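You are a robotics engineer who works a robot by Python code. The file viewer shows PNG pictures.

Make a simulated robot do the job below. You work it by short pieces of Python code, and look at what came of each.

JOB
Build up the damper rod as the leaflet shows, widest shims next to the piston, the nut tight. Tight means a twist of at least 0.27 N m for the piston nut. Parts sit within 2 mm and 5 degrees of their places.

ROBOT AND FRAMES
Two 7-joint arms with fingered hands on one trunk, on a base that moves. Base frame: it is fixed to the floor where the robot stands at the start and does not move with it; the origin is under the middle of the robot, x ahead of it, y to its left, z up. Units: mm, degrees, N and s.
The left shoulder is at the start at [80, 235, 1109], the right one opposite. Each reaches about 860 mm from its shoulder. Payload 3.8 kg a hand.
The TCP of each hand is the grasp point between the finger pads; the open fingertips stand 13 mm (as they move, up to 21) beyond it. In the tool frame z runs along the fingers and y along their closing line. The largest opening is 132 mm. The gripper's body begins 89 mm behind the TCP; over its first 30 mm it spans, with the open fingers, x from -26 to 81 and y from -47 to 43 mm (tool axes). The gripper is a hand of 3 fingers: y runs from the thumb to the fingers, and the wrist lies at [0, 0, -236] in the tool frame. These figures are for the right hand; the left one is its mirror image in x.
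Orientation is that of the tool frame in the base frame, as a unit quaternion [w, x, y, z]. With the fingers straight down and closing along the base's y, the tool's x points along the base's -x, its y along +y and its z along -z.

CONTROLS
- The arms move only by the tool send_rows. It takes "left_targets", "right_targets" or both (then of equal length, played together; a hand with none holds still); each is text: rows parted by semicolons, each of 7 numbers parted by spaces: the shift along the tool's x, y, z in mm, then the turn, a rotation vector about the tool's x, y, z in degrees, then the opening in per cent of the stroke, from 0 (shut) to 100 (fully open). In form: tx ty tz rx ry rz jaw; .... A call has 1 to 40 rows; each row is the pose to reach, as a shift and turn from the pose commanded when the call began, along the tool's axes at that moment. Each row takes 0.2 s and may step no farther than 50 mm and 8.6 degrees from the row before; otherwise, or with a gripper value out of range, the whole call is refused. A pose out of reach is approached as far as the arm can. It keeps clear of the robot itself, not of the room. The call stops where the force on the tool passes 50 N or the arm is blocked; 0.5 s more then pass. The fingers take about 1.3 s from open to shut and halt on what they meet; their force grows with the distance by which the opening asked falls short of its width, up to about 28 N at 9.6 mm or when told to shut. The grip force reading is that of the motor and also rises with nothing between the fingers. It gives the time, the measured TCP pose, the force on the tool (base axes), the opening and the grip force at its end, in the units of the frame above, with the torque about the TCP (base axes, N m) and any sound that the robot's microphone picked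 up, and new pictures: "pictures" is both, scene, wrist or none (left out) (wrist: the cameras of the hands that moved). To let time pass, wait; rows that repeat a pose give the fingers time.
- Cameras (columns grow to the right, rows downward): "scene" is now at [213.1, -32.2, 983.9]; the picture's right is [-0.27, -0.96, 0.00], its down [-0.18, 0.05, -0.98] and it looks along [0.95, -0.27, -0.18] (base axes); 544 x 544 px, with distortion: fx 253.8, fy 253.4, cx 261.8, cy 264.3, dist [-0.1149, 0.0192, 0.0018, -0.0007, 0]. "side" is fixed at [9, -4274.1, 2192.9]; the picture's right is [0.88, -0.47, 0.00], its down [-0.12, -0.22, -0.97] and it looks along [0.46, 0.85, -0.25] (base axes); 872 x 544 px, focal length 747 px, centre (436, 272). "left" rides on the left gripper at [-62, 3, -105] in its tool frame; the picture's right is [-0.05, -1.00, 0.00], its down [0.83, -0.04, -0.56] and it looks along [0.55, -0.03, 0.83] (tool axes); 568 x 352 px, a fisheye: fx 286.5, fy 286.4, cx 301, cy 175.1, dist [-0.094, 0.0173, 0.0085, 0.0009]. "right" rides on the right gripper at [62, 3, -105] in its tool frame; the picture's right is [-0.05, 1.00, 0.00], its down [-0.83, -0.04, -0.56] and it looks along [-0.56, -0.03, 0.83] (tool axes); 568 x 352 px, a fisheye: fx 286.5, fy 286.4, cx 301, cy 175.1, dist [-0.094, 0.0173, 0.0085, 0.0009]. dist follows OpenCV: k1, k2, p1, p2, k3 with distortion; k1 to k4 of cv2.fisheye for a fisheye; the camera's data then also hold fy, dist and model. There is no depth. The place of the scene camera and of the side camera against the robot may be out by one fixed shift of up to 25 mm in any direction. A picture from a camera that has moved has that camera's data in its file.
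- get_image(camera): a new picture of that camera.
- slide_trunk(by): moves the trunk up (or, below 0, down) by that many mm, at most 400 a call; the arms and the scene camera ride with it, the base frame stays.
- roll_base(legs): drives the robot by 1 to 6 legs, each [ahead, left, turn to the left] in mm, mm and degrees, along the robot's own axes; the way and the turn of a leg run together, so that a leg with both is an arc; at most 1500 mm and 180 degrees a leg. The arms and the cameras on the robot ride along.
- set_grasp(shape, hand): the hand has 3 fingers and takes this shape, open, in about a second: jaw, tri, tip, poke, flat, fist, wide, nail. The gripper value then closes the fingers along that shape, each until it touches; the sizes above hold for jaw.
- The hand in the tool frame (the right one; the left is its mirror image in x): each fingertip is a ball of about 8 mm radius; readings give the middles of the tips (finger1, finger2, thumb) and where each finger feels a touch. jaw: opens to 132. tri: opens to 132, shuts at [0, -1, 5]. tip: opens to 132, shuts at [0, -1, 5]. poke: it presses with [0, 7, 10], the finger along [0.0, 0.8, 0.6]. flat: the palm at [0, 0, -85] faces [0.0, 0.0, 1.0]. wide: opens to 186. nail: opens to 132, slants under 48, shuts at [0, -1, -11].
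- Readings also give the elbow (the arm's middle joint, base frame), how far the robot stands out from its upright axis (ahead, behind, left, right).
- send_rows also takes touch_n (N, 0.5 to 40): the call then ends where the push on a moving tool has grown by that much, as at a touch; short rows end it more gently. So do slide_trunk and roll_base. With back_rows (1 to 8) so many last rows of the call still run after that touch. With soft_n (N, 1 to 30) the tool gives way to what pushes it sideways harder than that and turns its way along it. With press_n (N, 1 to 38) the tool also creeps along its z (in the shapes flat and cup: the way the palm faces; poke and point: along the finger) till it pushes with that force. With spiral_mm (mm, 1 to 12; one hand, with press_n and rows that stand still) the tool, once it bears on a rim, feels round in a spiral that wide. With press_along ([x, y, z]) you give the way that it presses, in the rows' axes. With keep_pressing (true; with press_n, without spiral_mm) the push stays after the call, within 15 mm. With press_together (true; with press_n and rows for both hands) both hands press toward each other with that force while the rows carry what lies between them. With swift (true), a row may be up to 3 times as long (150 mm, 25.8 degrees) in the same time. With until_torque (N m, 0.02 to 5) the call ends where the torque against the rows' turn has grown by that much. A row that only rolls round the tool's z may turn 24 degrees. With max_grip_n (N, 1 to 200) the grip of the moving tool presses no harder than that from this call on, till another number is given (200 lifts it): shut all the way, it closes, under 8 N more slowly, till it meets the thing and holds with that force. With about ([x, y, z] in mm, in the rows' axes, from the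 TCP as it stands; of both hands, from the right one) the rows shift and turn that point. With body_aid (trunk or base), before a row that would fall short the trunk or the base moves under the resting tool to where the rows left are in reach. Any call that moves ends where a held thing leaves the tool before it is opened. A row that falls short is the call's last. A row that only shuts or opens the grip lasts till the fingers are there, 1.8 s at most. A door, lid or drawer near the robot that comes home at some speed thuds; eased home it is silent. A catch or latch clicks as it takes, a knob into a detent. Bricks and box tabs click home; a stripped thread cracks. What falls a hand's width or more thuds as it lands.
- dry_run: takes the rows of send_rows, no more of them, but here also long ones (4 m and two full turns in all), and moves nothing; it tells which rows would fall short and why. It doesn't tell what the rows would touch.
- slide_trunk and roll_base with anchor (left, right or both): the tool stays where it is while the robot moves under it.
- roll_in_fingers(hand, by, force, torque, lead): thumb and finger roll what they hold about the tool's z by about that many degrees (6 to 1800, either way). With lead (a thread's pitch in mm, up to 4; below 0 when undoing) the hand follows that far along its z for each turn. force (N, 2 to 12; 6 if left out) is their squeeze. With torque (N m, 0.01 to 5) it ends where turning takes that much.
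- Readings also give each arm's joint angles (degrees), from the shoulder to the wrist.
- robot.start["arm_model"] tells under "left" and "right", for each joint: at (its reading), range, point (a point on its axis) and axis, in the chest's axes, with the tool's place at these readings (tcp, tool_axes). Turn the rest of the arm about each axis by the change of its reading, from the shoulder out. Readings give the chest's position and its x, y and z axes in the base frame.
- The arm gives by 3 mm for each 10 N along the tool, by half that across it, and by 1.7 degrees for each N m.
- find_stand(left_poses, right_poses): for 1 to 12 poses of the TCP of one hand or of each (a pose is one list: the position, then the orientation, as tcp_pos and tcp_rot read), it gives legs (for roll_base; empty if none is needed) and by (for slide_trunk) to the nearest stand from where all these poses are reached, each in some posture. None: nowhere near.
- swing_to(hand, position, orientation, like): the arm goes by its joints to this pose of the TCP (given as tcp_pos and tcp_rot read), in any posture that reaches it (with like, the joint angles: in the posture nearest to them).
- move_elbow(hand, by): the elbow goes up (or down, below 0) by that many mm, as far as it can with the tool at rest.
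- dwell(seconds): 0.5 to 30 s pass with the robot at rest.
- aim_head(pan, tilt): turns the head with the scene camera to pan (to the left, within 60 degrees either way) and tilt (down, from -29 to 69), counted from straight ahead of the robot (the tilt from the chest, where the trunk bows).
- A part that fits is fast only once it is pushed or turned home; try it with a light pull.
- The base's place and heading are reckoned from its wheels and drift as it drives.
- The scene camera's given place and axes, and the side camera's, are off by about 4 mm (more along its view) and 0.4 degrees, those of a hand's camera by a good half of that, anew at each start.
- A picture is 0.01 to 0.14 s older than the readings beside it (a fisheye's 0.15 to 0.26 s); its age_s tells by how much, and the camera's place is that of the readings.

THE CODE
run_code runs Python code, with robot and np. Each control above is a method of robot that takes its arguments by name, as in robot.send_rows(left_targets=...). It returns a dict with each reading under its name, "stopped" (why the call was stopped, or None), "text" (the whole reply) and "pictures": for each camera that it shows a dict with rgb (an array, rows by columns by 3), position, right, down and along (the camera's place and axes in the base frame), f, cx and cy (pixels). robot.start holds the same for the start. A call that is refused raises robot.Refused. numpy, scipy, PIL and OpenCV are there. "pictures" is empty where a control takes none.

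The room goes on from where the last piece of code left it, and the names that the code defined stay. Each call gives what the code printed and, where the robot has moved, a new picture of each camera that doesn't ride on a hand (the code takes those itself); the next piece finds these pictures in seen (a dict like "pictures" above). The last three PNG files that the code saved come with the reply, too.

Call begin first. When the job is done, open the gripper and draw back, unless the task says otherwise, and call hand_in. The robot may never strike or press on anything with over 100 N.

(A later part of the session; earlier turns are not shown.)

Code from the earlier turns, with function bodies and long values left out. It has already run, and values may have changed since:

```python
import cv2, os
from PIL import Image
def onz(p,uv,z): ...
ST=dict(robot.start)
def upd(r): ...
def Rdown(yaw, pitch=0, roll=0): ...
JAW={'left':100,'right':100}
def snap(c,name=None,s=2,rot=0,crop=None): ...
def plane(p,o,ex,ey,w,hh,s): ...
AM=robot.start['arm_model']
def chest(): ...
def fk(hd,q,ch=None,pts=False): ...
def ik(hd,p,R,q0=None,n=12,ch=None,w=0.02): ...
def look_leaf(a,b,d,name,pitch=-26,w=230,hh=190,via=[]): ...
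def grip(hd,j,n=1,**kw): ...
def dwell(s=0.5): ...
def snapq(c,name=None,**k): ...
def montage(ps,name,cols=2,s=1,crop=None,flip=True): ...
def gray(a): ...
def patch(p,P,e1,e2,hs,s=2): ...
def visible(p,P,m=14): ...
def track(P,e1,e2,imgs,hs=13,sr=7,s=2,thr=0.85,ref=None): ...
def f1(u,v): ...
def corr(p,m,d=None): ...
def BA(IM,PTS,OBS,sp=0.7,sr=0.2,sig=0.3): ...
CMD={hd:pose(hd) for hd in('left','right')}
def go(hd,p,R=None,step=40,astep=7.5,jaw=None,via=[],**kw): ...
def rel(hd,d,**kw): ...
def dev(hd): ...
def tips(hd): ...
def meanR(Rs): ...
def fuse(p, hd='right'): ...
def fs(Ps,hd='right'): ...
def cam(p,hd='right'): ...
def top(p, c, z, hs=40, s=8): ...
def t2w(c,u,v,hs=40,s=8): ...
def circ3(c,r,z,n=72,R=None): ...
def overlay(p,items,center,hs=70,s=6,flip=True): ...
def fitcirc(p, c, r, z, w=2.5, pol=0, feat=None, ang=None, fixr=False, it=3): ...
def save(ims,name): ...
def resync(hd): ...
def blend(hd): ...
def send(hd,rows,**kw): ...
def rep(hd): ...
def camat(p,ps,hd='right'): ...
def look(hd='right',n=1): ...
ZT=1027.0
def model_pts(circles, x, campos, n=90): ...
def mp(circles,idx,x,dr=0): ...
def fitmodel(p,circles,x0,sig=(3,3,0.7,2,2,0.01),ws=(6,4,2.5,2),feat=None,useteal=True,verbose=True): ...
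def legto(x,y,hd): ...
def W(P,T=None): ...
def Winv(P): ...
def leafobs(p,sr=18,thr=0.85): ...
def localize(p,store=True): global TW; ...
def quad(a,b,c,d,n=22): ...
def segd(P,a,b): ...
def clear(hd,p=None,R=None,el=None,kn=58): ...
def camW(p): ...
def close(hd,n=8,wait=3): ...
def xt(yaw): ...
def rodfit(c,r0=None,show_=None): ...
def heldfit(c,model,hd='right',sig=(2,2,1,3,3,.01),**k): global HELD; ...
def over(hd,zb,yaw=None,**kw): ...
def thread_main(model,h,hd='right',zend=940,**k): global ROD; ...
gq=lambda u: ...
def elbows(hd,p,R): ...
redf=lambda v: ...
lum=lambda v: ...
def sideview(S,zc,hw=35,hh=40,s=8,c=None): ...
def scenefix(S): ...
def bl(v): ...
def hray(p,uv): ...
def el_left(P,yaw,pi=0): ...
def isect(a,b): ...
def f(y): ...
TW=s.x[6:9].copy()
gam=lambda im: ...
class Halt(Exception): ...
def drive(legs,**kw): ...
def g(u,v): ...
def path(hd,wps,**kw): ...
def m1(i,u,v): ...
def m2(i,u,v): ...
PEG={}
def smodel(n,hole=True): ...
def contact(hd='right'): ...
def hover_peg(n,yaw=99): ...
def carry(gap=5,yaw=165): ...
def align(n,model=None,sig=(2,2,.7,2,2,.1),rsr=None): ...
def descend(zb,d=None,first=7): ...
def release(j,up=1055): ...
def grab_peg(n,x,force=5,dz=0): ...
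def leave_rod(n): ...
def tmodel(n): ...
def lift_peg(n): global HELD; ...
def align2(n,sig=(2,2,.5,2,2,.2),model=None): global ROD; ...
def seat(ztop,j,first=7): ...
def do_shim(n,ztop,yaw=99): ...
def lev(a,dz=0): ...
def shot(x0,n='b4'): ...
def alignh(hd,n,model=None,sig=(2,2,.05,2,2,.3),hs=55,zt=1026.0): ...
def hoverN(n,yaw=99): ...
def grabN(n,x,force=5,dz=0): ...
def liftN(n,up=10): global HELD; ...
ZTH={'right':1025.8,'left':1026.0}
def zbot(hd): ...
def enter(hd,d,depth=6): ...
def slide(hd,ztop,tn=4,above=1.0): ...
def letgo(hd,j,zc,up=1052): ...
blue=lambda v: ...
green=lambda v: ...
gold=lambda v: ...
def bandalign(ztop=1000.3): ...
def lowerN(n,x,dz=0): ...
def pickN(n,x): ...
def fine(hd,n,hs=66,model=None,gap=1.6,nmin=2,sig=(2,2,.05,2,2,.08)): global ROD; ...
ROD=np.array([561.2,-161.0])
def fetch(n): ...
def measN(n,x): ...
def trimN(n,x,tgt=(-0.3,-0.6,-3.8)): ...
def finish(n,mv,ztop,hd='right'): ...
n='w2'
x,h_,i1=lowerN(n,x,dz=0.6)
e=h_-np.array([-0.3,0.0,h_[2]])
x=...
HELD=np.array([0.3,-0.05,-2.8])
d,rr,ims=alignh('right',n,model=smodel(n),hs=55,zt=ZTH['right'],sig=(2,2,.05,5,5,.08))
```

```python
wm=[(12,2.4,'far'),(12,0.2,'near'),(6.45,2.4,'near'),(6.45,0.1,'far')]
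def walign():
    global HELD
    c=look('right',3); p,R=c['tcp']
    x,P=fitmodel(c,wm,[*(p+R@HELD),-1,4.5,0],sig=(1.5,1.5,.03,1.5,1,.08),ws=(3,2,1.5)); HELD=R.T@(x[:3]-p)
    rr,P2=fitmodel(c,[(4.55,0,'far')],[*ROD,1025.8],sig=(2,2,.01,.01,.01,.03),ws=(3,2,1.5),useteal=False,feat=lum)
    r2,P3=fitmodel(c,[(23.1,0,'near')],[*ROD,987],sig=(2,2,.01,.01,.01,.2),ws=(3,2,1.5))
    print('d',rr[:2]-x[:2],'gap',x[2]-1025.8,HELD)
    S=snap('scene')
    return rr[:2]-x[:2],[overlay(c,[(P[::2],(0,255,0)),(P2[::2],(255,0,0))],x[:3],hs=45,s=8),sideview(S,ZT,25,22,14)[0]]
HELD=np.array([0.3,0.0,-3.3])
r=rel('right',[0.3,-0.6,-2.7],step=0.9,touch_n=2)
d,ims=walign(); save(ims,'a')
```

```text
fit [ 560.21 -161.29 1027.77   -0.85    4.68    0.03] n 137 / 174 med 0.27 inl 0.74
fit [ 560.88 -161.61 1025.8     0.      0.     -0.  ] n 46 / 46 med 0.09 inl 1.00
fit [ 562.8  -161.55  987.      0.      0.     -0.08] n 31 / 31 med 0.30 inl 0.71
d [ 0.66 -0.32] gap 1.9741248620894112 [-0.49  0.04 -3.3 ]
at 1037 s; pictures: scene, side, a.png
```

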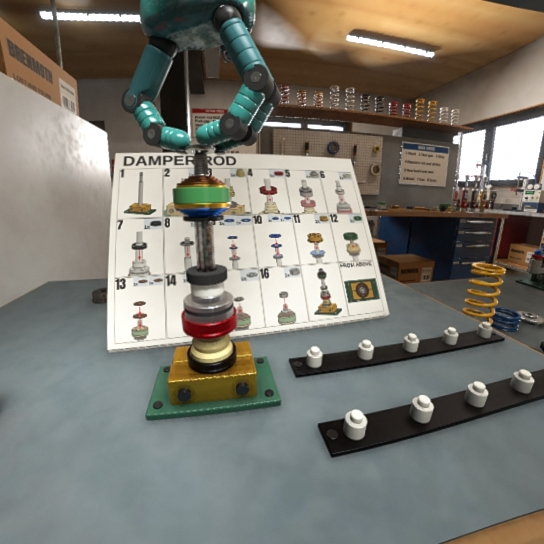

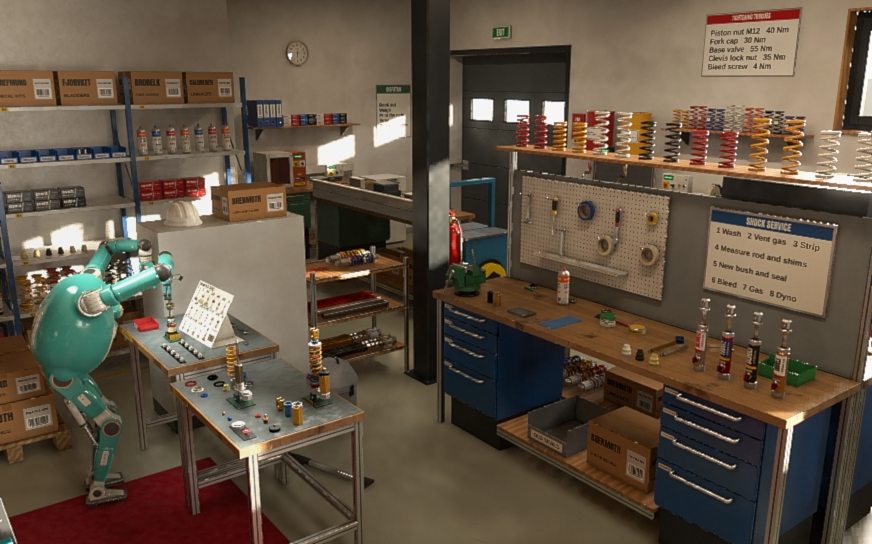

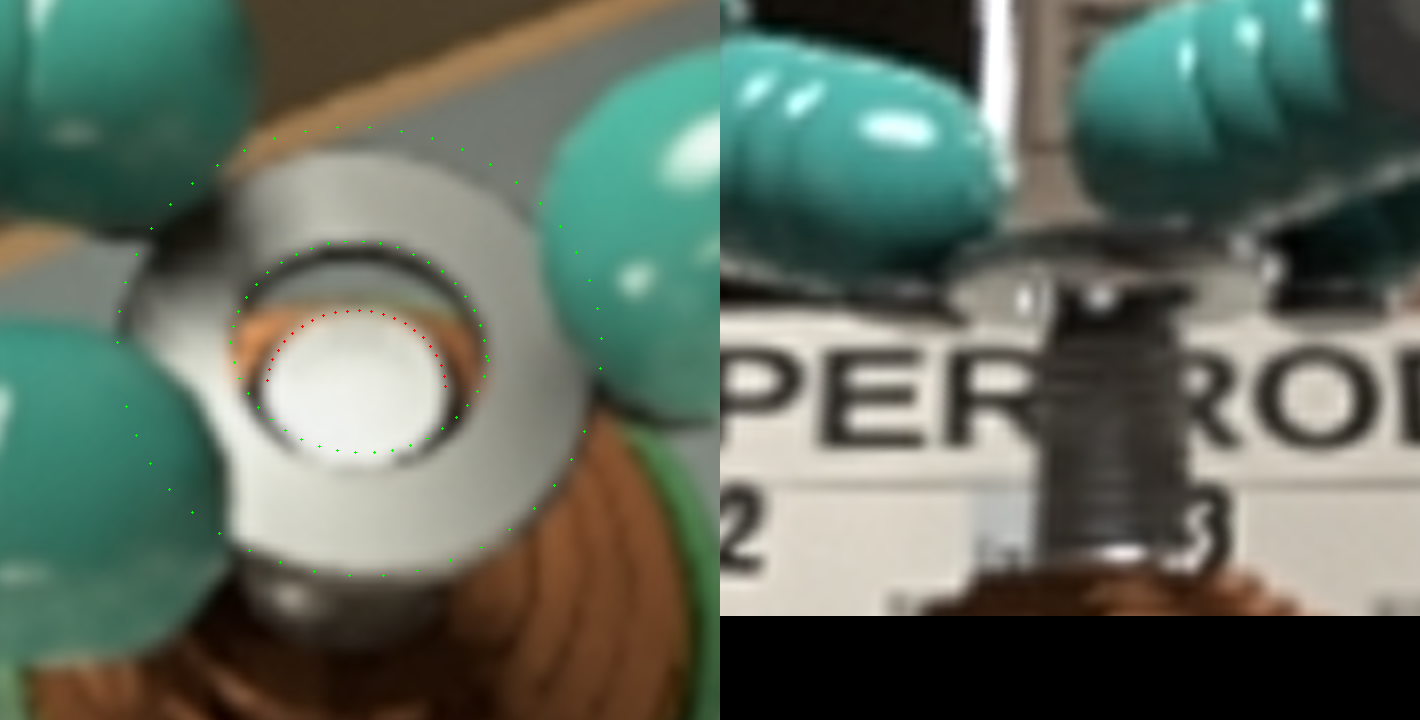

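```python
HELD=np.array([0.6,0.0,-3.2])
finish(n,np.array([-0.4,-0.05]),1007.1)
```

```text
right t 1039.2 pos [ 559.9 -161.7 1015.7] cmd [ 560.22 -161.47 1016.42] z [-0.    0.01 -1.  ] yaw 165.3 F [-0.1, 0.1, -0.5] T [0.03, 0.0, 0.01] w 12.4 gf 4.8 touch [[8.7, 9.9, -5.1], [-7.7, 8.5, -6.3], [2.2, -11.9, -2.6]] tips [[11.8, 13.9, -9.9], [-11.8, 11.8, -11.7], [-0.3, -17.0, -12.1]] q [127.  36. -79.  93. -70.  89.   8.]
right t 1041.8 pos [ 562.2 -160.8 1004.8] cmd [ 560.55 -161.36 1004.88] z [-0.    0.01 -1.  ] yaw 165.3 F [-0.5, 0.4, 0.0] T [-0.03, -0.02, -0.02] w 12.5 gf 4.9 touch [[8.1, 8.1, -5.1], [-6.7, 7.7, -6.6], [2.5, -12.9, -2.5]] tips [[11.5, 14.0, -11.2], [-11.8, 11.8, -11.7], [-0.3, -17.0, -12.1]] q [126.  36. -80.  93. -72.  88.   8.]
at 1046 s; pictures: scene, side, a.png, b.png
```

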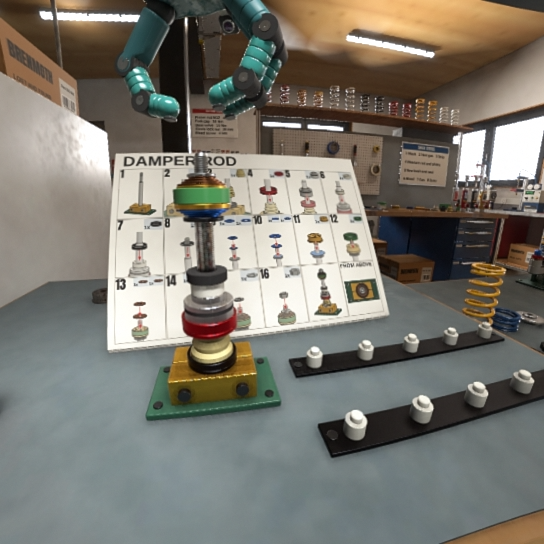

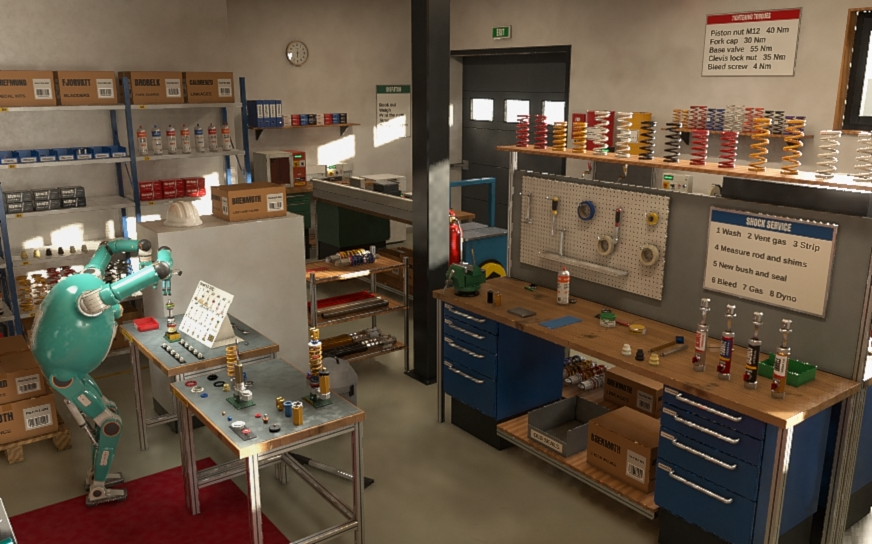

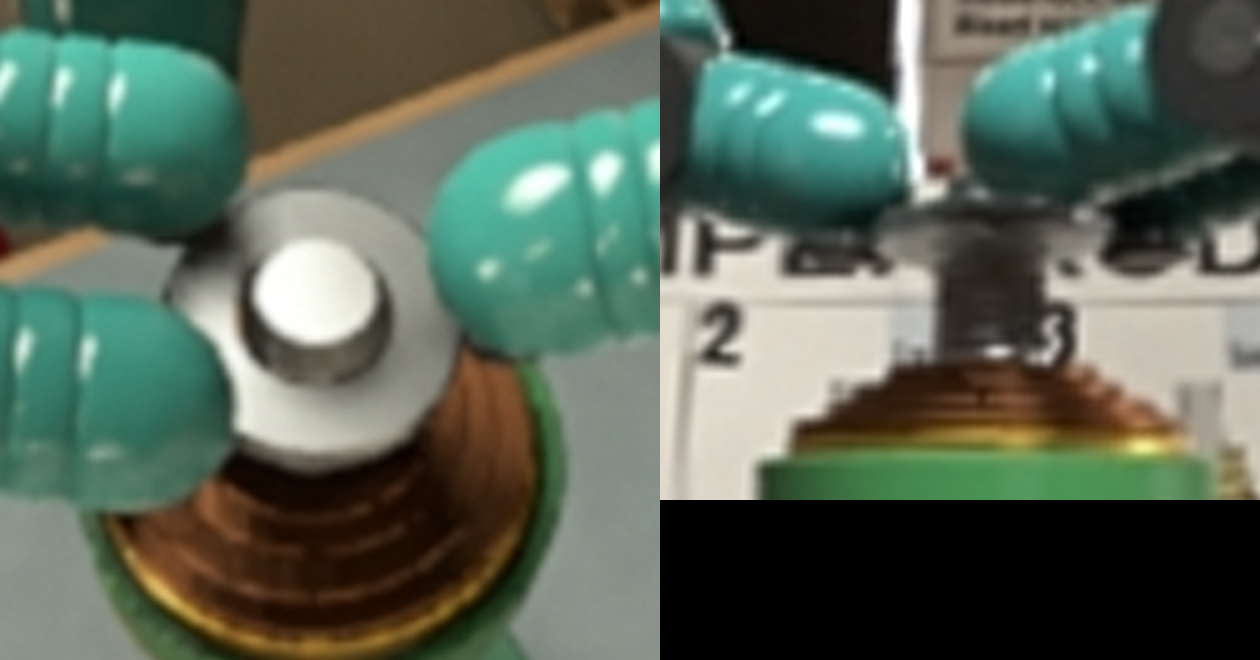

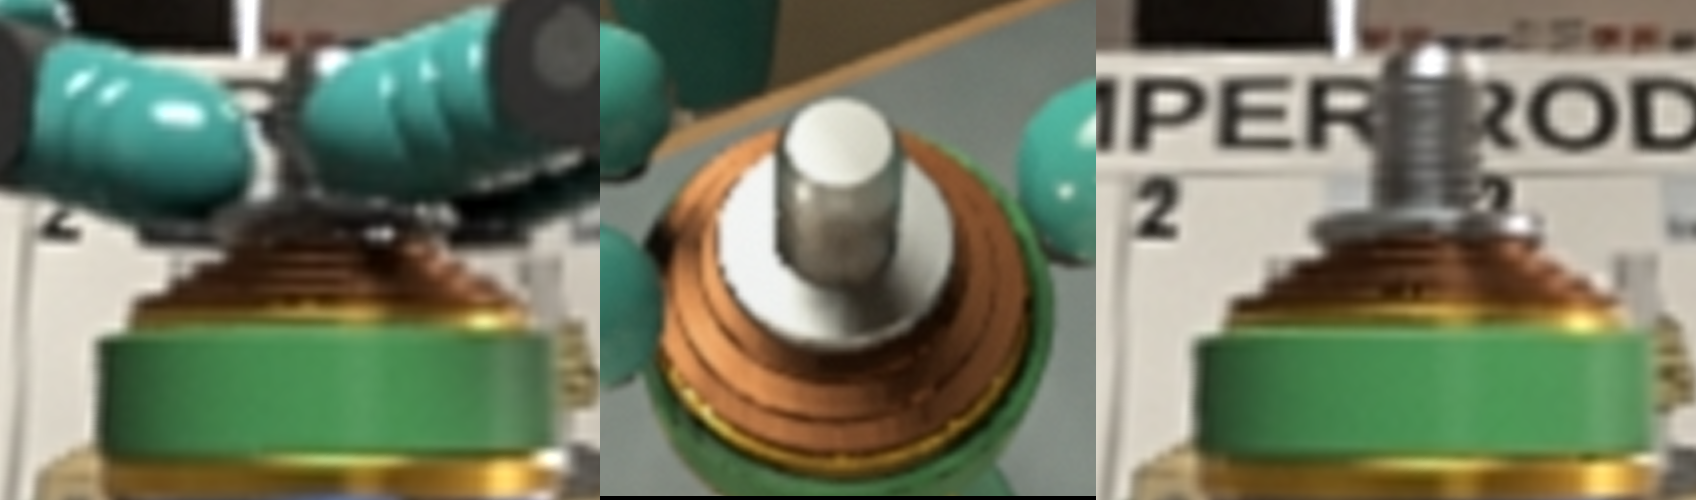

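```python
path('right',[([540,-300,1075],Rdown(135)),(bl([280,-380,1075]),Rdown(100))],step=40)
path('left',[(bl([270,330,1095]),Rdown(80))],step=35)
print(ST['left_elbow'],ST['right_elbow'],ST['robot x, y, heading'])
T=W(np.array([248.,-386.])); print(T, legto(T[0],T[1],23.7))
S=upd(robot.aim_head(pan=-35,tilt=30))
```

```text
OFF [-3.57  2.63  2.7 ]
[208.1, 336.5, 1239.0] [170.0, -748.3, 1220.4] [126.7, -203.0, -0.5]
[ 261.3  -388.83] [[136.22105658416487, -184.65033649377284, 0.0], [0.0, 0.0, 24.2]]
at 1052 s; pictures: scene, side
```

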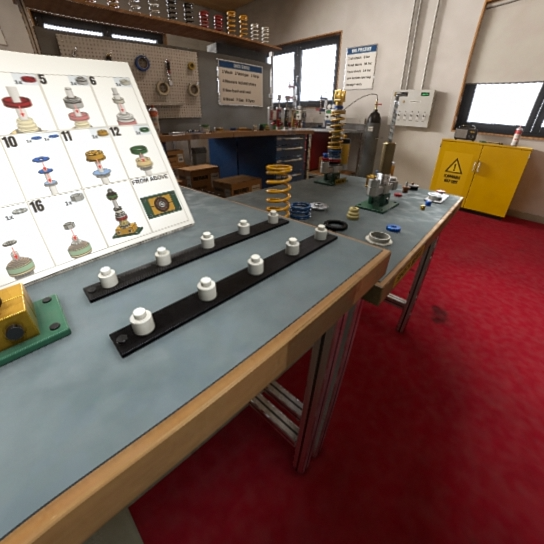

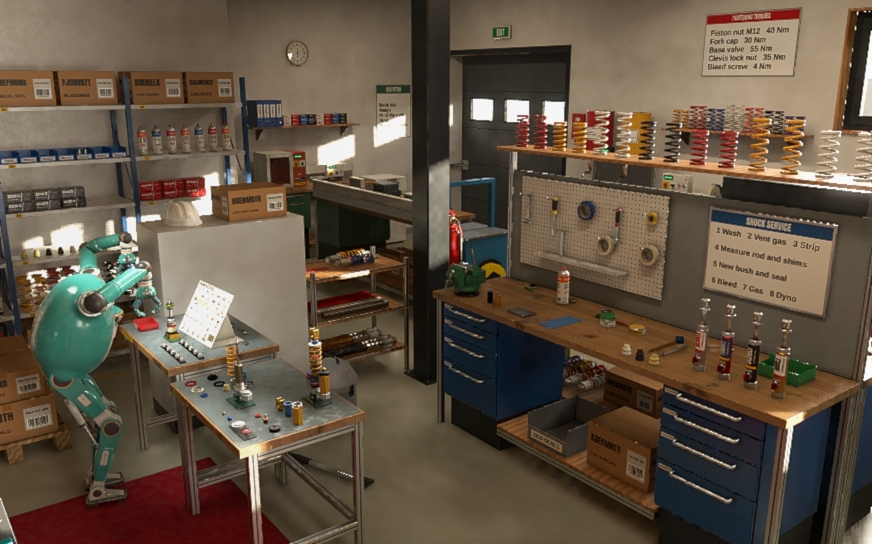

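```python
u=np.array([np.cos(np.radians(23.7)),np.sin(np.radians(23.7))]); A=T-120*u
r=drive(legto(A[0],A[1],23.7))
r=drive(legto(T[0],T[1],23.7)[:1],touch_n=6)
S=upd(robot.aim_head(pan=-25,tilt=20))
c=look('right'); localize(c); print(TW)
Image.fromarray(gam(c['rgb'])).resize((1136,704),Image.BICUBIC).save('a.png')
```

```text
None [151.1, -441.2, 22.7] [173.6, -433.6, 1123.6] [354.0, 280.0, 616.0, 622.0] L [270.5, -34.6, 1093.9] R [553.2, -682.0, 1076.0]
None [263.6, -393.1, 23.1] [285.0, -380.4, 1123.5] [355.0, 280.0, 617.0, 622.0] L [381.1, 18.4, 1092.5] R [666.1, -628.0, 1077.3]
too few 3
[14.61 -4.55 -0.33]
at 1061 s; pictures: scene, side, a.png
```

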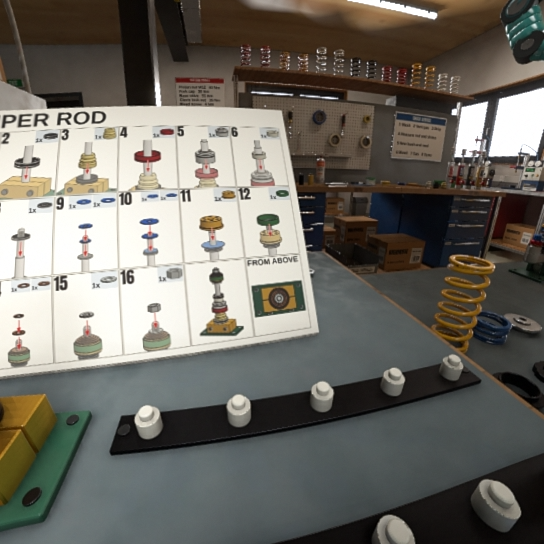

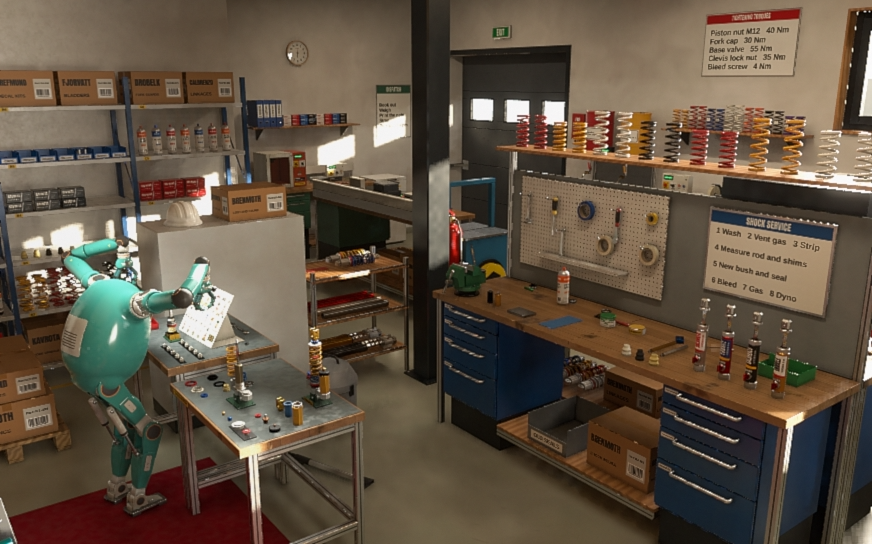

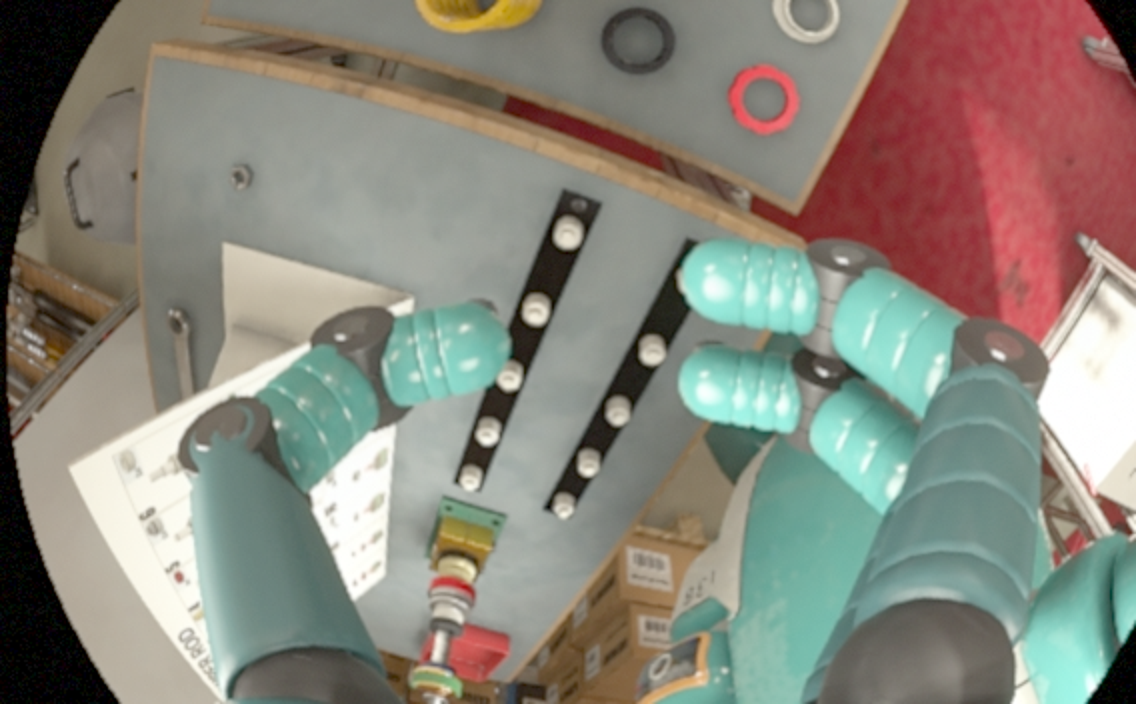

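```python
NUT=onz(c,[[120.3,88]],808); print('nut',NUT,W(np.array([882.,-442.])))
print('leaf',onz(c,[[207,149],[112,121]],801),W(np.array([700.,-424.])))
print('pegs',onz(c,[[255,188],[244,216],[235,238]],823.5),PEG['r2'],PEG['r1'])
path('right',[([640,-500,1085],Rdown(110))],step=35)
c=look('right'); localize(c); print(TW)
for yaw in (80,95,110,125):
    for z in (900,798):
        q,e=elbows('right',np.r_[NUT[:2],z],Rdown(yaw))[0]; print(yaw,z,q.round(),e.round(),clear('right',np.r_[NUT[:2],z],Rdown(yaw),e,kn=55))
```

```text
nut [ 897.84 -460.74  808.  ] [ 894.97 -448.46]
leaf [[ 715.82 -427.35  801.  ]
 [ 903.61 -389.74  801.  ]] [ 713.08 -429.42]
pegs [[ 620.35 -415.86  823.5 ]
 [ 611.36 -351.74  823.5 ]
 [ 603.93 -290.71  823.5 ]] [ 606.46 -335.5 ] [ 596.98 -270.2 ]
localize n 26 [ 22.79 -11.25  -1.15  -1.52] med px 0.09
[ 22.79 -11.25  -1.15]
80 900 [106.  73. -88.  86. -79.  79.  68.] [ 717. -694. 1186.] {'leaf': ('neck', 20)}
80 798 [ 94.  68. -85.  83. -86.  71.  68.] [ 725. -686. 1129.] {'leaf': ('fore', 21)}
95 900 [106.  73. -88.  86. -79.  79.  53.] [ 717. -694. 1186.] {'leaf': ('neck', 20)}
95 798 [ 94.  68. -85.  83. -86.  71.  53.] [ 725. -686. 1129.] {'leaf': ('fore', 21)}
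110 900 [106.  73. -88.  86. -79.  79.  38.] [ 717. -694. 1186.] {'leaf': ('box', 16)}
110 798 [ 94.  68. -85.  83. -86.  71.  38.] [ 725. -686. 1129.] {'leaf': ('fore', 21)}
125 900 [106.  73. -88.  86. -79.  79.  23.] [ 717. -694. 1186.] {'leaf': ('box', 14)}
125 798 [ 94.  68. -85.  83. -86.  71.  23.] [ 725. -686. 1129.] {'leaf': ('fore', 21)}
at 1062 s; pictures: scene, side
```

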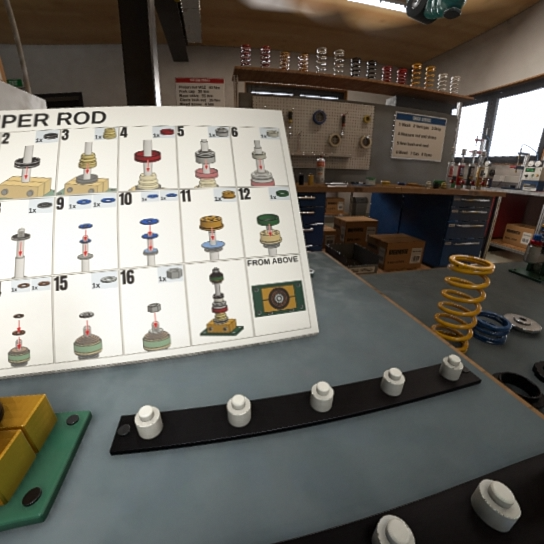

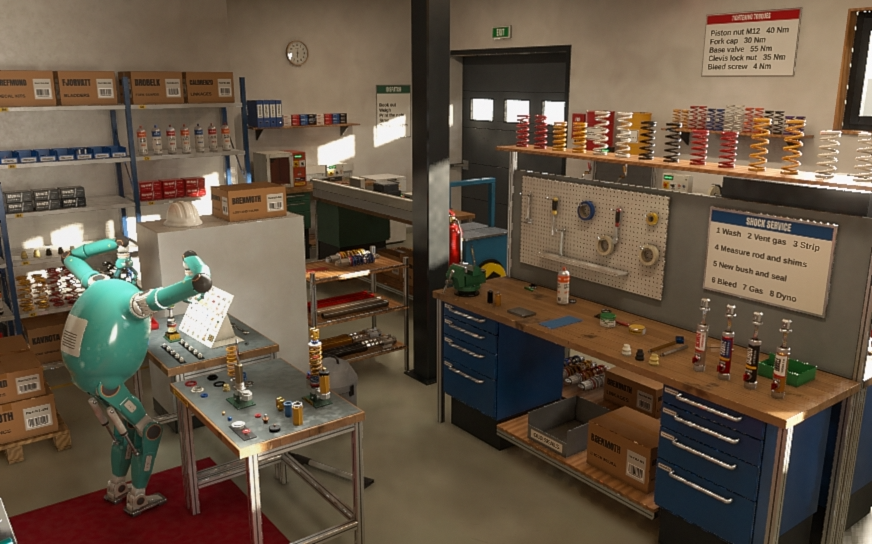

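```python
print(AM['right']['range'])
grip('right',30/1.32,n=1)
path('right',[(W([700,-530,1085]),Rdown(105)),(W([850,-540,1000]),Rdown(95)),([NUT[0]+3,NUT[1]-45,880],Rdown(90))],step=30)
rep('right'); print(clear('right'))
c=look('right',2); S=snap('scene')
Image.fromarray(gam(c['rgb'])).resize((1136,704),Image.BICUBIC).save('a.png')
save([gam(overlay(c,[],NUT,hs=35,s=10)),gam(top(c,NUT,811,20,16))],'b')
```

```text
[[-66.0, 170.0], [-23.0, 147.0], [-147.0, 147.0], [2.0, 144.0], [-164.0, 164.0], [-115.0, 115.0], [-172.0, 172.0]]
right t 1066.9 pos [ 900.  -506.6  878. ] cmd [ 900.42 -506.17  879.  ] z [-0.   -0.01 -1.  ] yaw 89.8 F [-0.3, -0.3, -0.5] T [0.01, -0.02, -0.01] w 30.5 gf 0.1 touch None tips [[11.9, 22.8, -10.1], [-12.8, 23.2, -11.2], [-0.1, -23.7, -13.0]] q [103.  78. -89.  88. -80.  77.  54.]
{'leaf': ('box', 62)}
at 1067 s; pictures: scene, side, a.png, b.png
```

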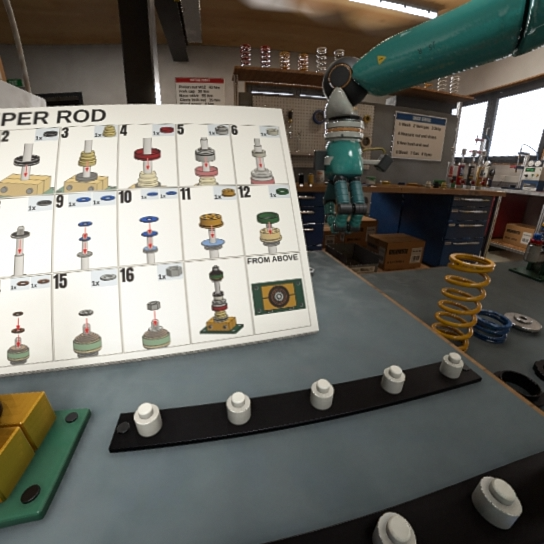

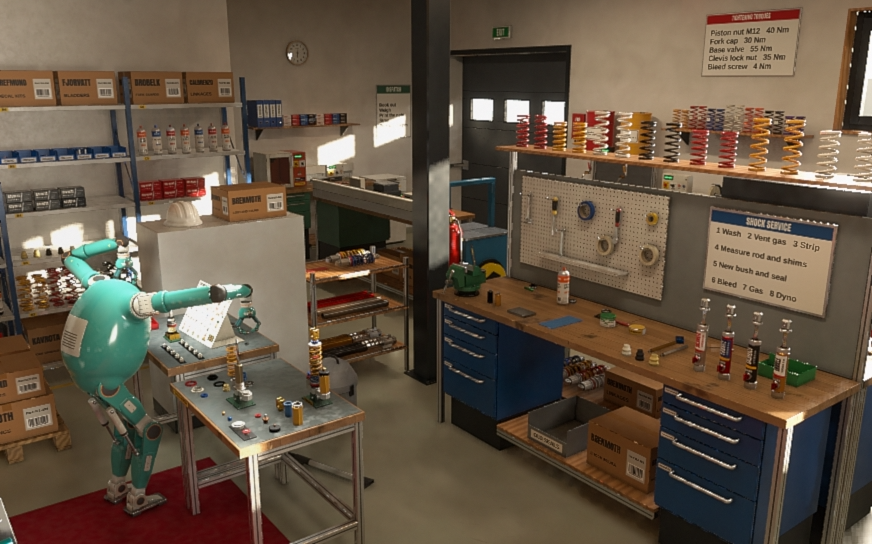

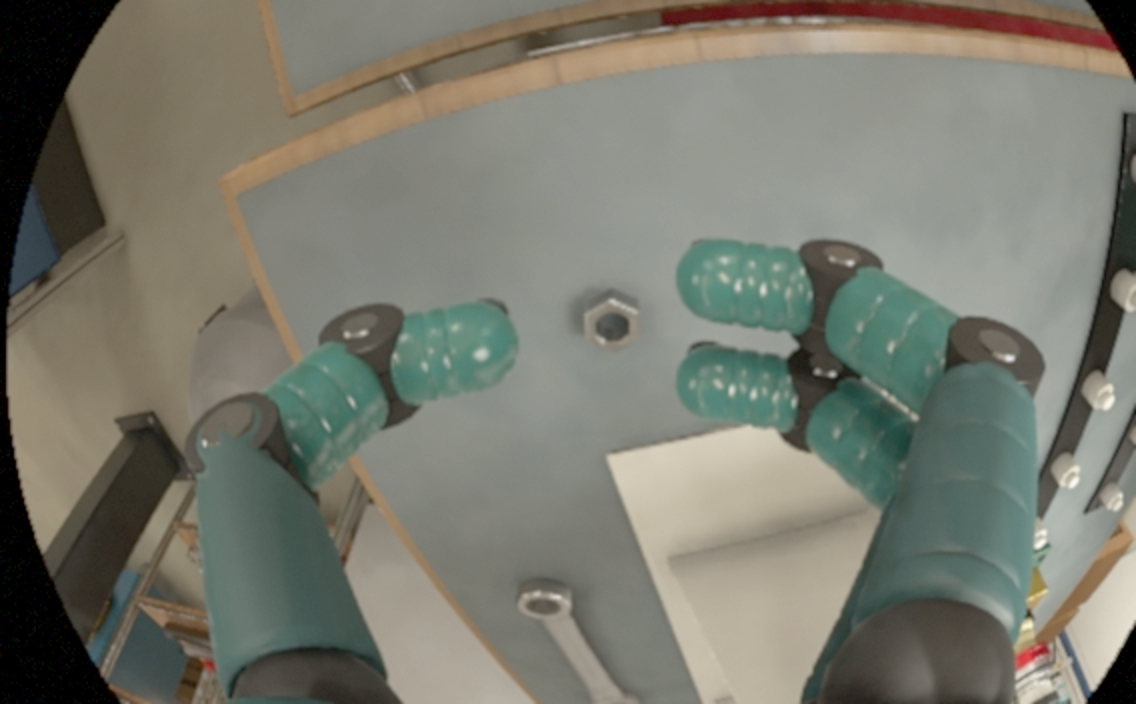

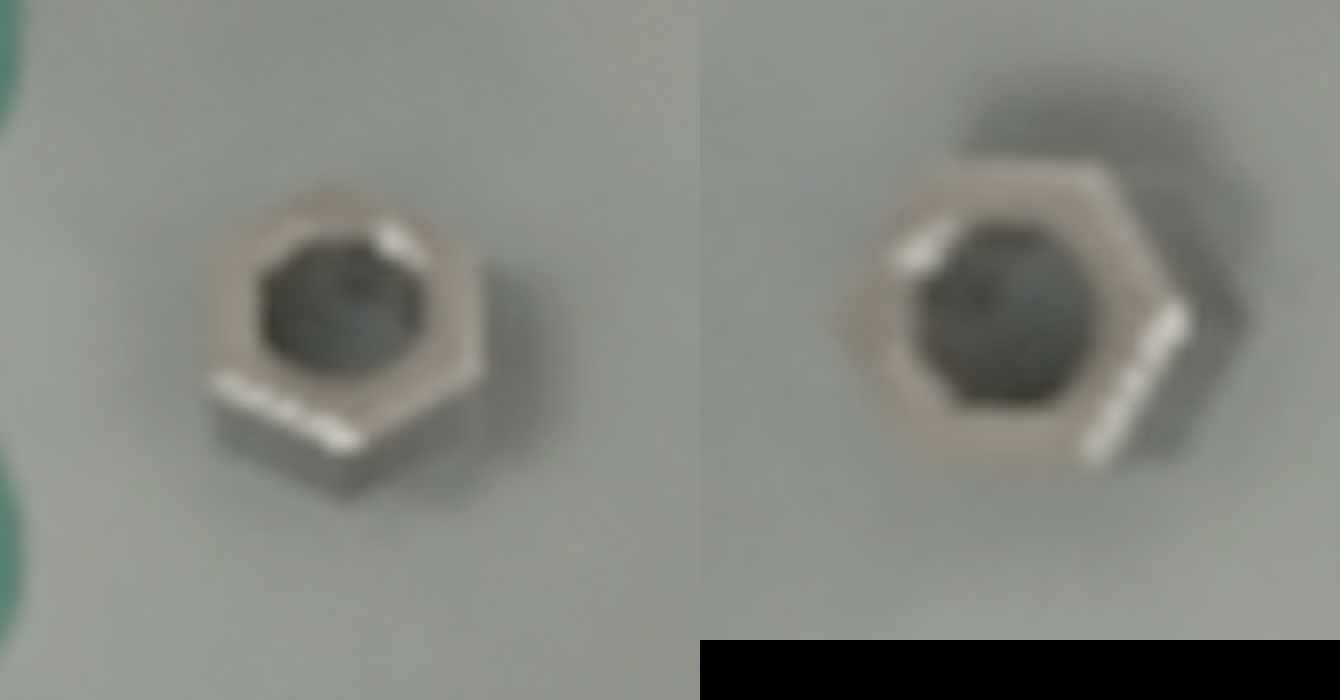

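```python
c_prev=c; NUT=np.array([898.1,-460.0,808])
r=go('right',[NUT[0],NUT[1]-20,835],Rdown(90),step=8,touch_n=3)
if r['stopped']: raise Halt()
r=go('right',[NUT[0],NUT[1],822],Rdown(90),step=4,touch_n=3); rep('right'); print(clear('right'))
c=look('right',4); S=snap('scene')
save([gam(overlay(c,[],NUT,hs=35,s=10)),gam(top(c,NUT,811,20,16))],'b')
save([overlay(S,[],W([853,-391,1040]),hs=70,s=5,flip=False)],'a')
```

```text
right t 1071.4 pos [ 898.7 -459.5  821.4] cmd [ 898.25 -459.88  821.85] z [ 0.  0. -1.] yaw 89.9 F [-1.0, 0.4, -0.2] T [0.01, 0.01, 0.0] w 30.5 gf 0.1 touch None tips [[11.9, 22.8, -10.1], [-12.8, 23.2, -11.2], [-0.1, -23.7, -13.0]] q [ 99.  69. -91.  84. -82.  70.  58.]
{'leaf': ('fore', 17)}
at 1072 s; pictures: scene, side, b.png, a.png
```

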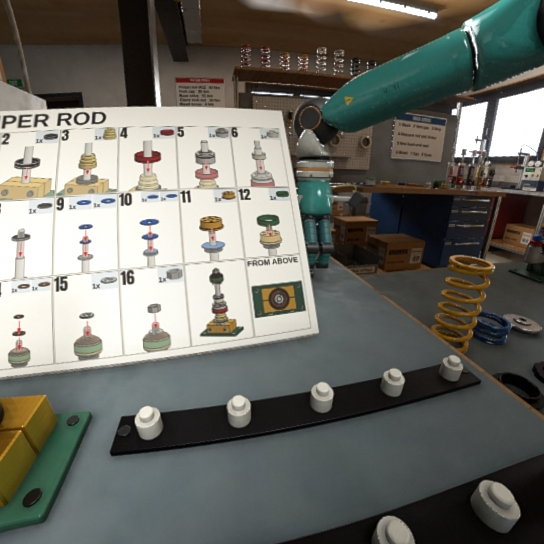

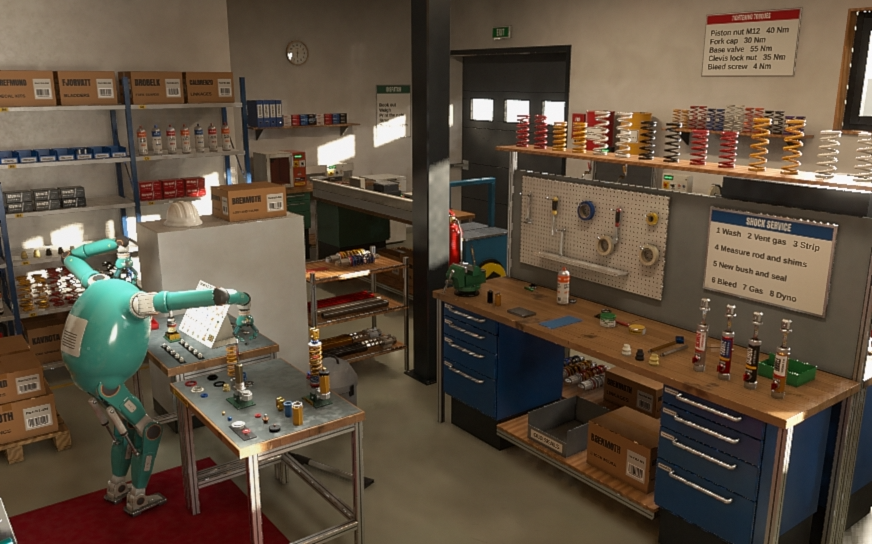

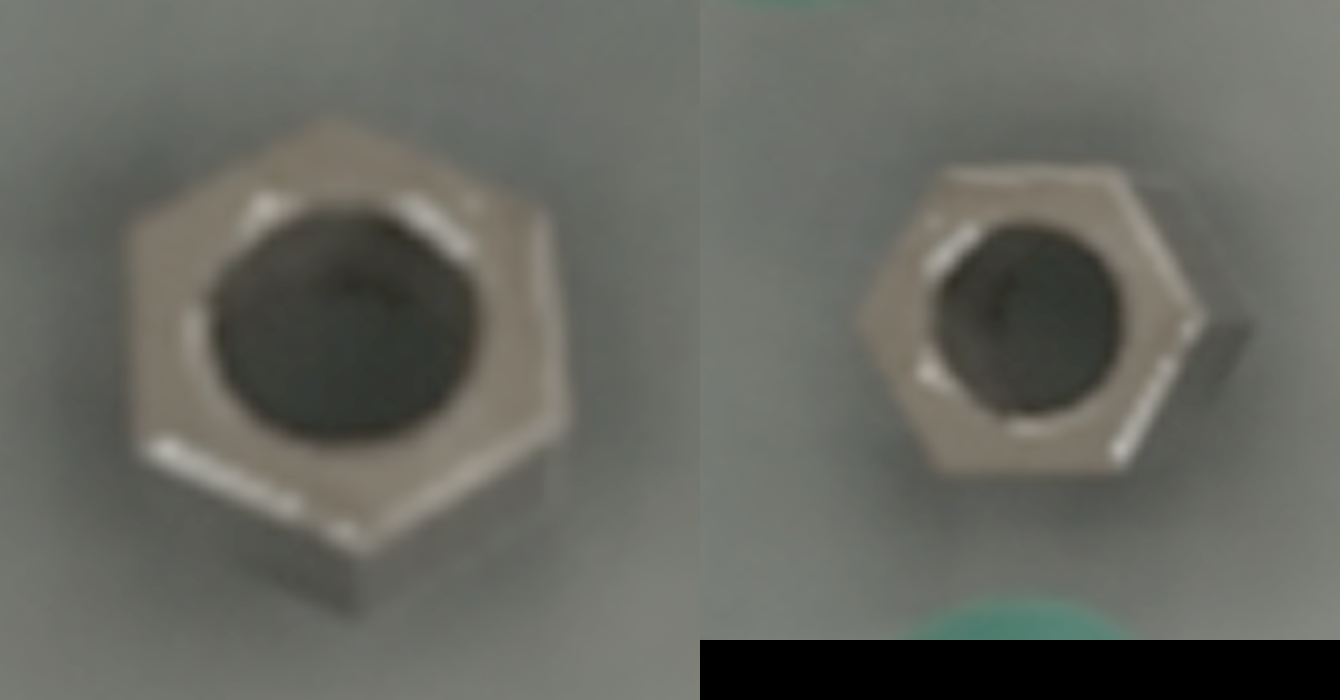

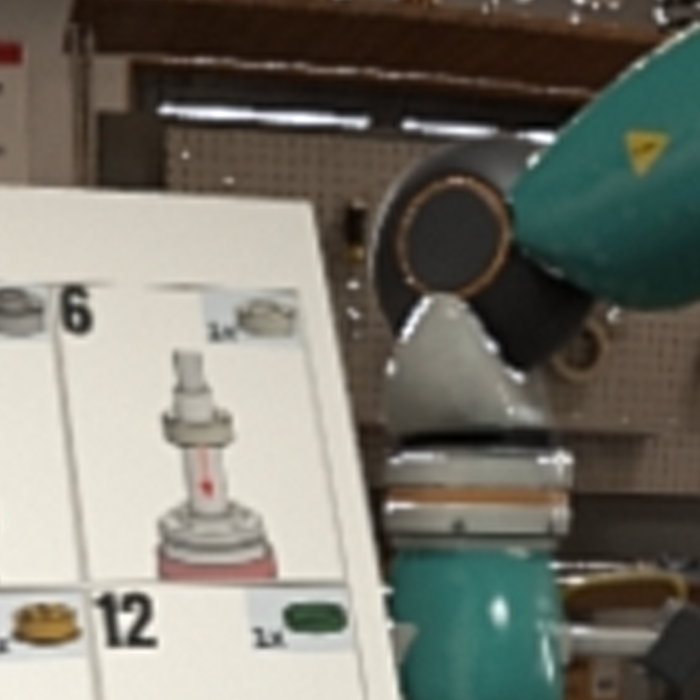

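```python
r=go('right',[899.0,-460.7,802],Rdown(90.3),step=2.5,touch_n=2.5); rep('right')
if r['stopped']: raise Halt()
j=JAW['right']
r=send('right',[[0,0,0,0,0,0,j]]*6,press_n=3); rep('right')
if r['stopped']: raise Halt()
r=send('right',[[0,0,0,0,0,0,0]]*6,press_n=3,max_grip_n=6); rep('right')
if r['stopped']: raise Halt()
zg=CMD['right'][0][2]
r=rel('right',[0,-2,6],step=3); rep('right')
def nutview(z_t=-13.3,s=16,hs=20):
    c=look('right',3); p,R=c['tcp']
    # tool-aligned view of the plane z_tool=z_t : right=+y_tool, up=-x_tool
    im=plane(c,p+R@[-hs,-hs,z_t],R[:,1],R[:,0],2*hs,2*hs,s).copy()
    im=gam(im); cv2.drawMarker(im,(hs*s,hs*s),(255,0,0),cv2.MARKER_CROSS,20,1)
    return c,im
c,i0=nutview(); grip('right',0,n=15); c,i1=nutview(); rep('right'); save([i0,i1],'a')
```

```text
right t 1074.0 pos [ 899.  -461.4  800.7] cmd [ 899.   -460.84  801.74] z [ 0.  0. -1.] yaw 90.5 F [-0.1, 0.7, 0.7] T [-0.01, 0.01, -0.03] w 30.5 gf 0.1 touch None tips [[11.9, 22.8, -10.1], [-12.8, 23.2, -11.2], [-0.1, -23.7, -13.0]] q [ 97.  68. -91.  83. -83.  69.  58.]
right t 1075.6 pos [ 899.8 -460.6  797.4] cmd [ 899.8 -460.6  797.4] z [ 0.  0. -1.] yaw 90.5 F [-0.8, -0.1, 3.9] T [0.04, -0.01, 0.0] w 30.6 gf 0.2 touch [[12.5, 18.1, -2.7], [-10.2, 18.8, -2.6], [0.5, -23.5, -2.3]] tips [[11.9, 22.8, -10.1], [-12.8, 23.2, -11.2], [-0.1, -23.7, -13.0]] q [ 97.  68. -91.  83. -83.  68.  57.]
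right t 1077.3 pos [ 897.6 -461.3  797.4] cmd [ 897.6 -461.3  797.4] z [ 0.  0. -1.] yaw 90.5 F [-0.3, 0.4, 2.7] T [0.0, 0.02, 0.02] w 12.6 gf 6.1 touch [[6.1, 9.4, -8.0], [-7.8, 9.4, -7.3], [-0.2, -8.7, -11.7]] tips [[12.1, 12.6, -11.9], [-11.8, 13.0, -11.1], [0.4, -16.3, -13.0]] q [ 97.  68. -91.  83. -83.  68.  57.]
right t 1078.2 pos [ 899.  -461.8  800.7] cmd [ 898.3  -462.55  802.05] z [ 0.  0. -1.] yaw 90.5 F [0.3, -0.3, -0.5] T [0.05, 0.0, 0.01] w 12.1 gf 5.5 touch [[6.5, 9.0, -7.9], [-6.0, 9.5, -8.0], [0.3, -8.9, -11.9]] tips [[11.6, 13.3, -10.5], [-11.8, 13.0, -11.1], [0.3, -15.7, -11.6]] q [ 97.  69. -91.  83. -83.  69.  58.]
right t 1082.2 pos [ 899.  -461.8  800.7] cmd [ 898.3  -462.55  802.05] z [ 0.  0. -1.] yaw 90.5 F [-0.1, -0.4, -0.3] T [0.01, -0.01, -0.02] w 11.3 gf 5.6 touch [[5.6, 8.2, -7.7], [-5.6, 8.3, -7.2], [0.1, -8.8, -12.5]] tips [[11.7, 12.3, -11.2], [-12.1, 11.5, -11.1], [0.3, -15.7, -11.6]] q [ 97.  69. -91.  83. -83.  69.  57.]
at 1082 s; pictures: scene, side, a.png
```

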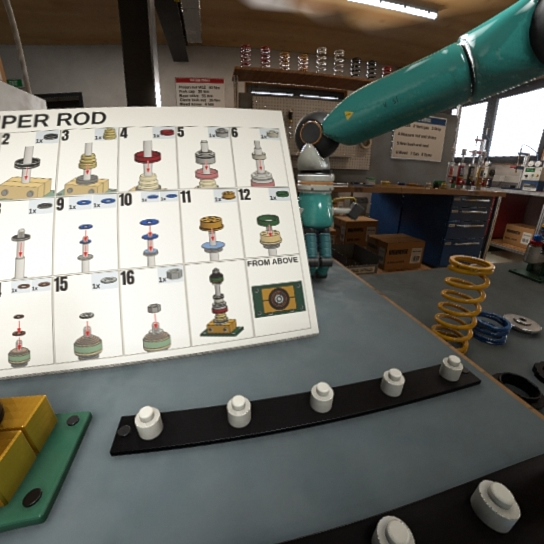

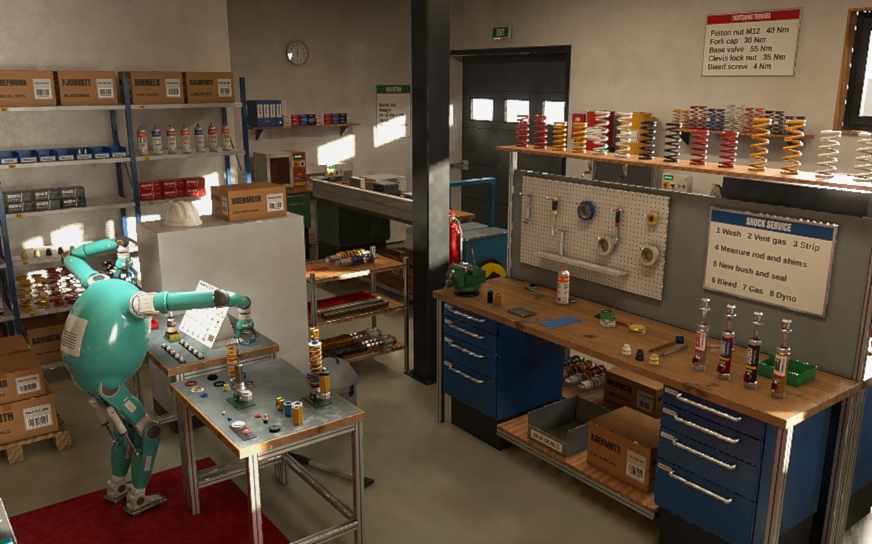

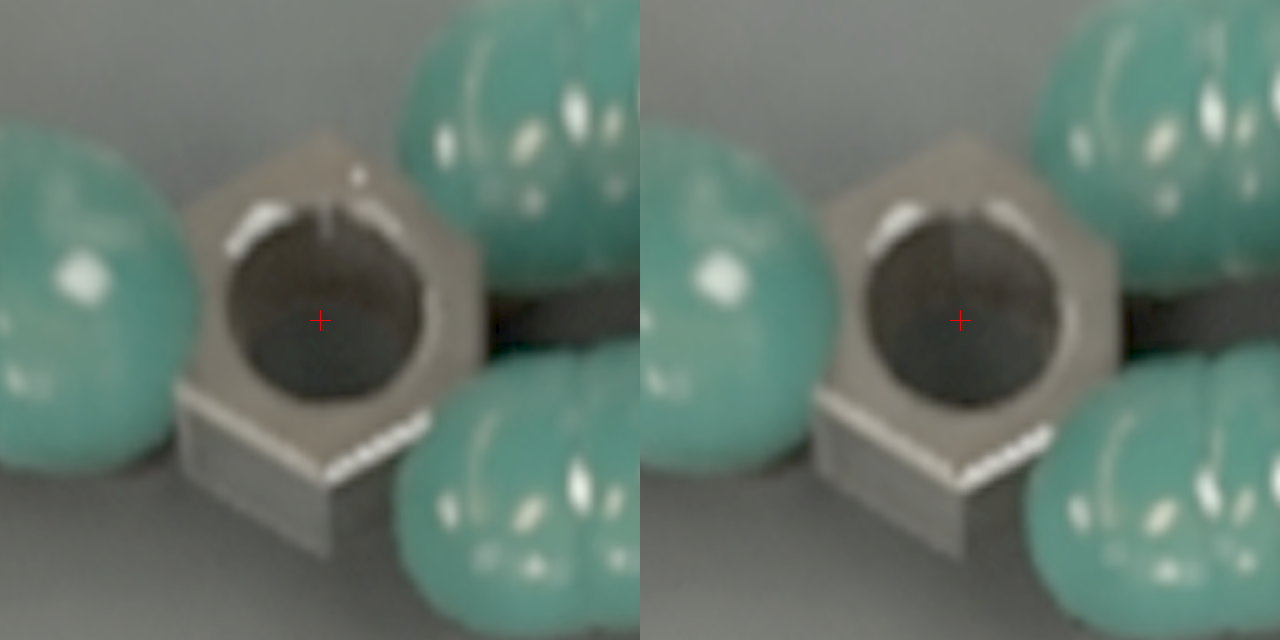

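```python
HELD=np.array([-0.6,0.2,-3.4])
r=rel('right',[0,-15,15],step=5,touch_n=3)
if r['stopped']: raise Halt()
path('right',[([900,-510,880],Rdown(90)),(W([850,-540,1000]),Rdown(95)),(W([700,-520,1085]),Rdown(115))],step=22)
ROD=W(np.array([547.2,-156.8])); print(ROD,ST['right_touch'])
for yaw in (160,190,260,60):
    o=ik('right',np.r_[ROD,1025],Rdown(yaw),q0=[128,20,-75,90,-72,92,np.clip(170-yaw,-170,170)],n=1)
    for q,m in o: print(yaw,q.round(),fk('right',q,pts=True)[3].round())
path('right',[(W([600,-300,1075]),Rdown(150)),(np.r_[ROD,1050],Rdown(175))],step=22); rep('right')
upd(robot.aim_head(pan=30,tilt=0))
c=look('right',3); S=snap('scene')
Image.fromarray(gam(c['rgb'])).resize((1136,704),Image.BICUBIC).save('a.png')
```

```text
[ 569.99 -168.04] [[5.4, 7.6, -6.8], [-6.1, 9.4, -8.5], [-0.2, -9.1, -11.6]]
160 [134.  31. -82.  98. -65.  84.  46.] [ 678. -446. 1282.]
190 [134.  31. -82.  98. -65.  84.  16.] [ 678. -446. 1282.]
260 [134.  31. -82.  98. -65.  84. -54.] [ 678. -446. 1282.]
60 [139.  32. -89.  98. -60.  78. 144.] [ 664. -448. 1307.]
right t 1093.3 pos [ 571.  -167.9 1050.3] cmd [ 570.5  -167.97 1050.15] z [-0.  0. -1.] yaw 175.0 F [-0.8, -0.6, 0.3] T [-0.02, -0.01, 0.03] w 10.4 gf 5.5 touch [[6.3, 7.3, -8.1], [-5.9, 8.6, -7.6], [-0.1, -9.2, -12.1]] tips [[11.9, 12.5, -10.8], [-12.0, 13.0, -10.5], [-0.2, -15.0, -12.6]] q [131.  31. -73.  95. -68.  92.  32.]
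at 1095 s; pictures: scene, side, a.png
```

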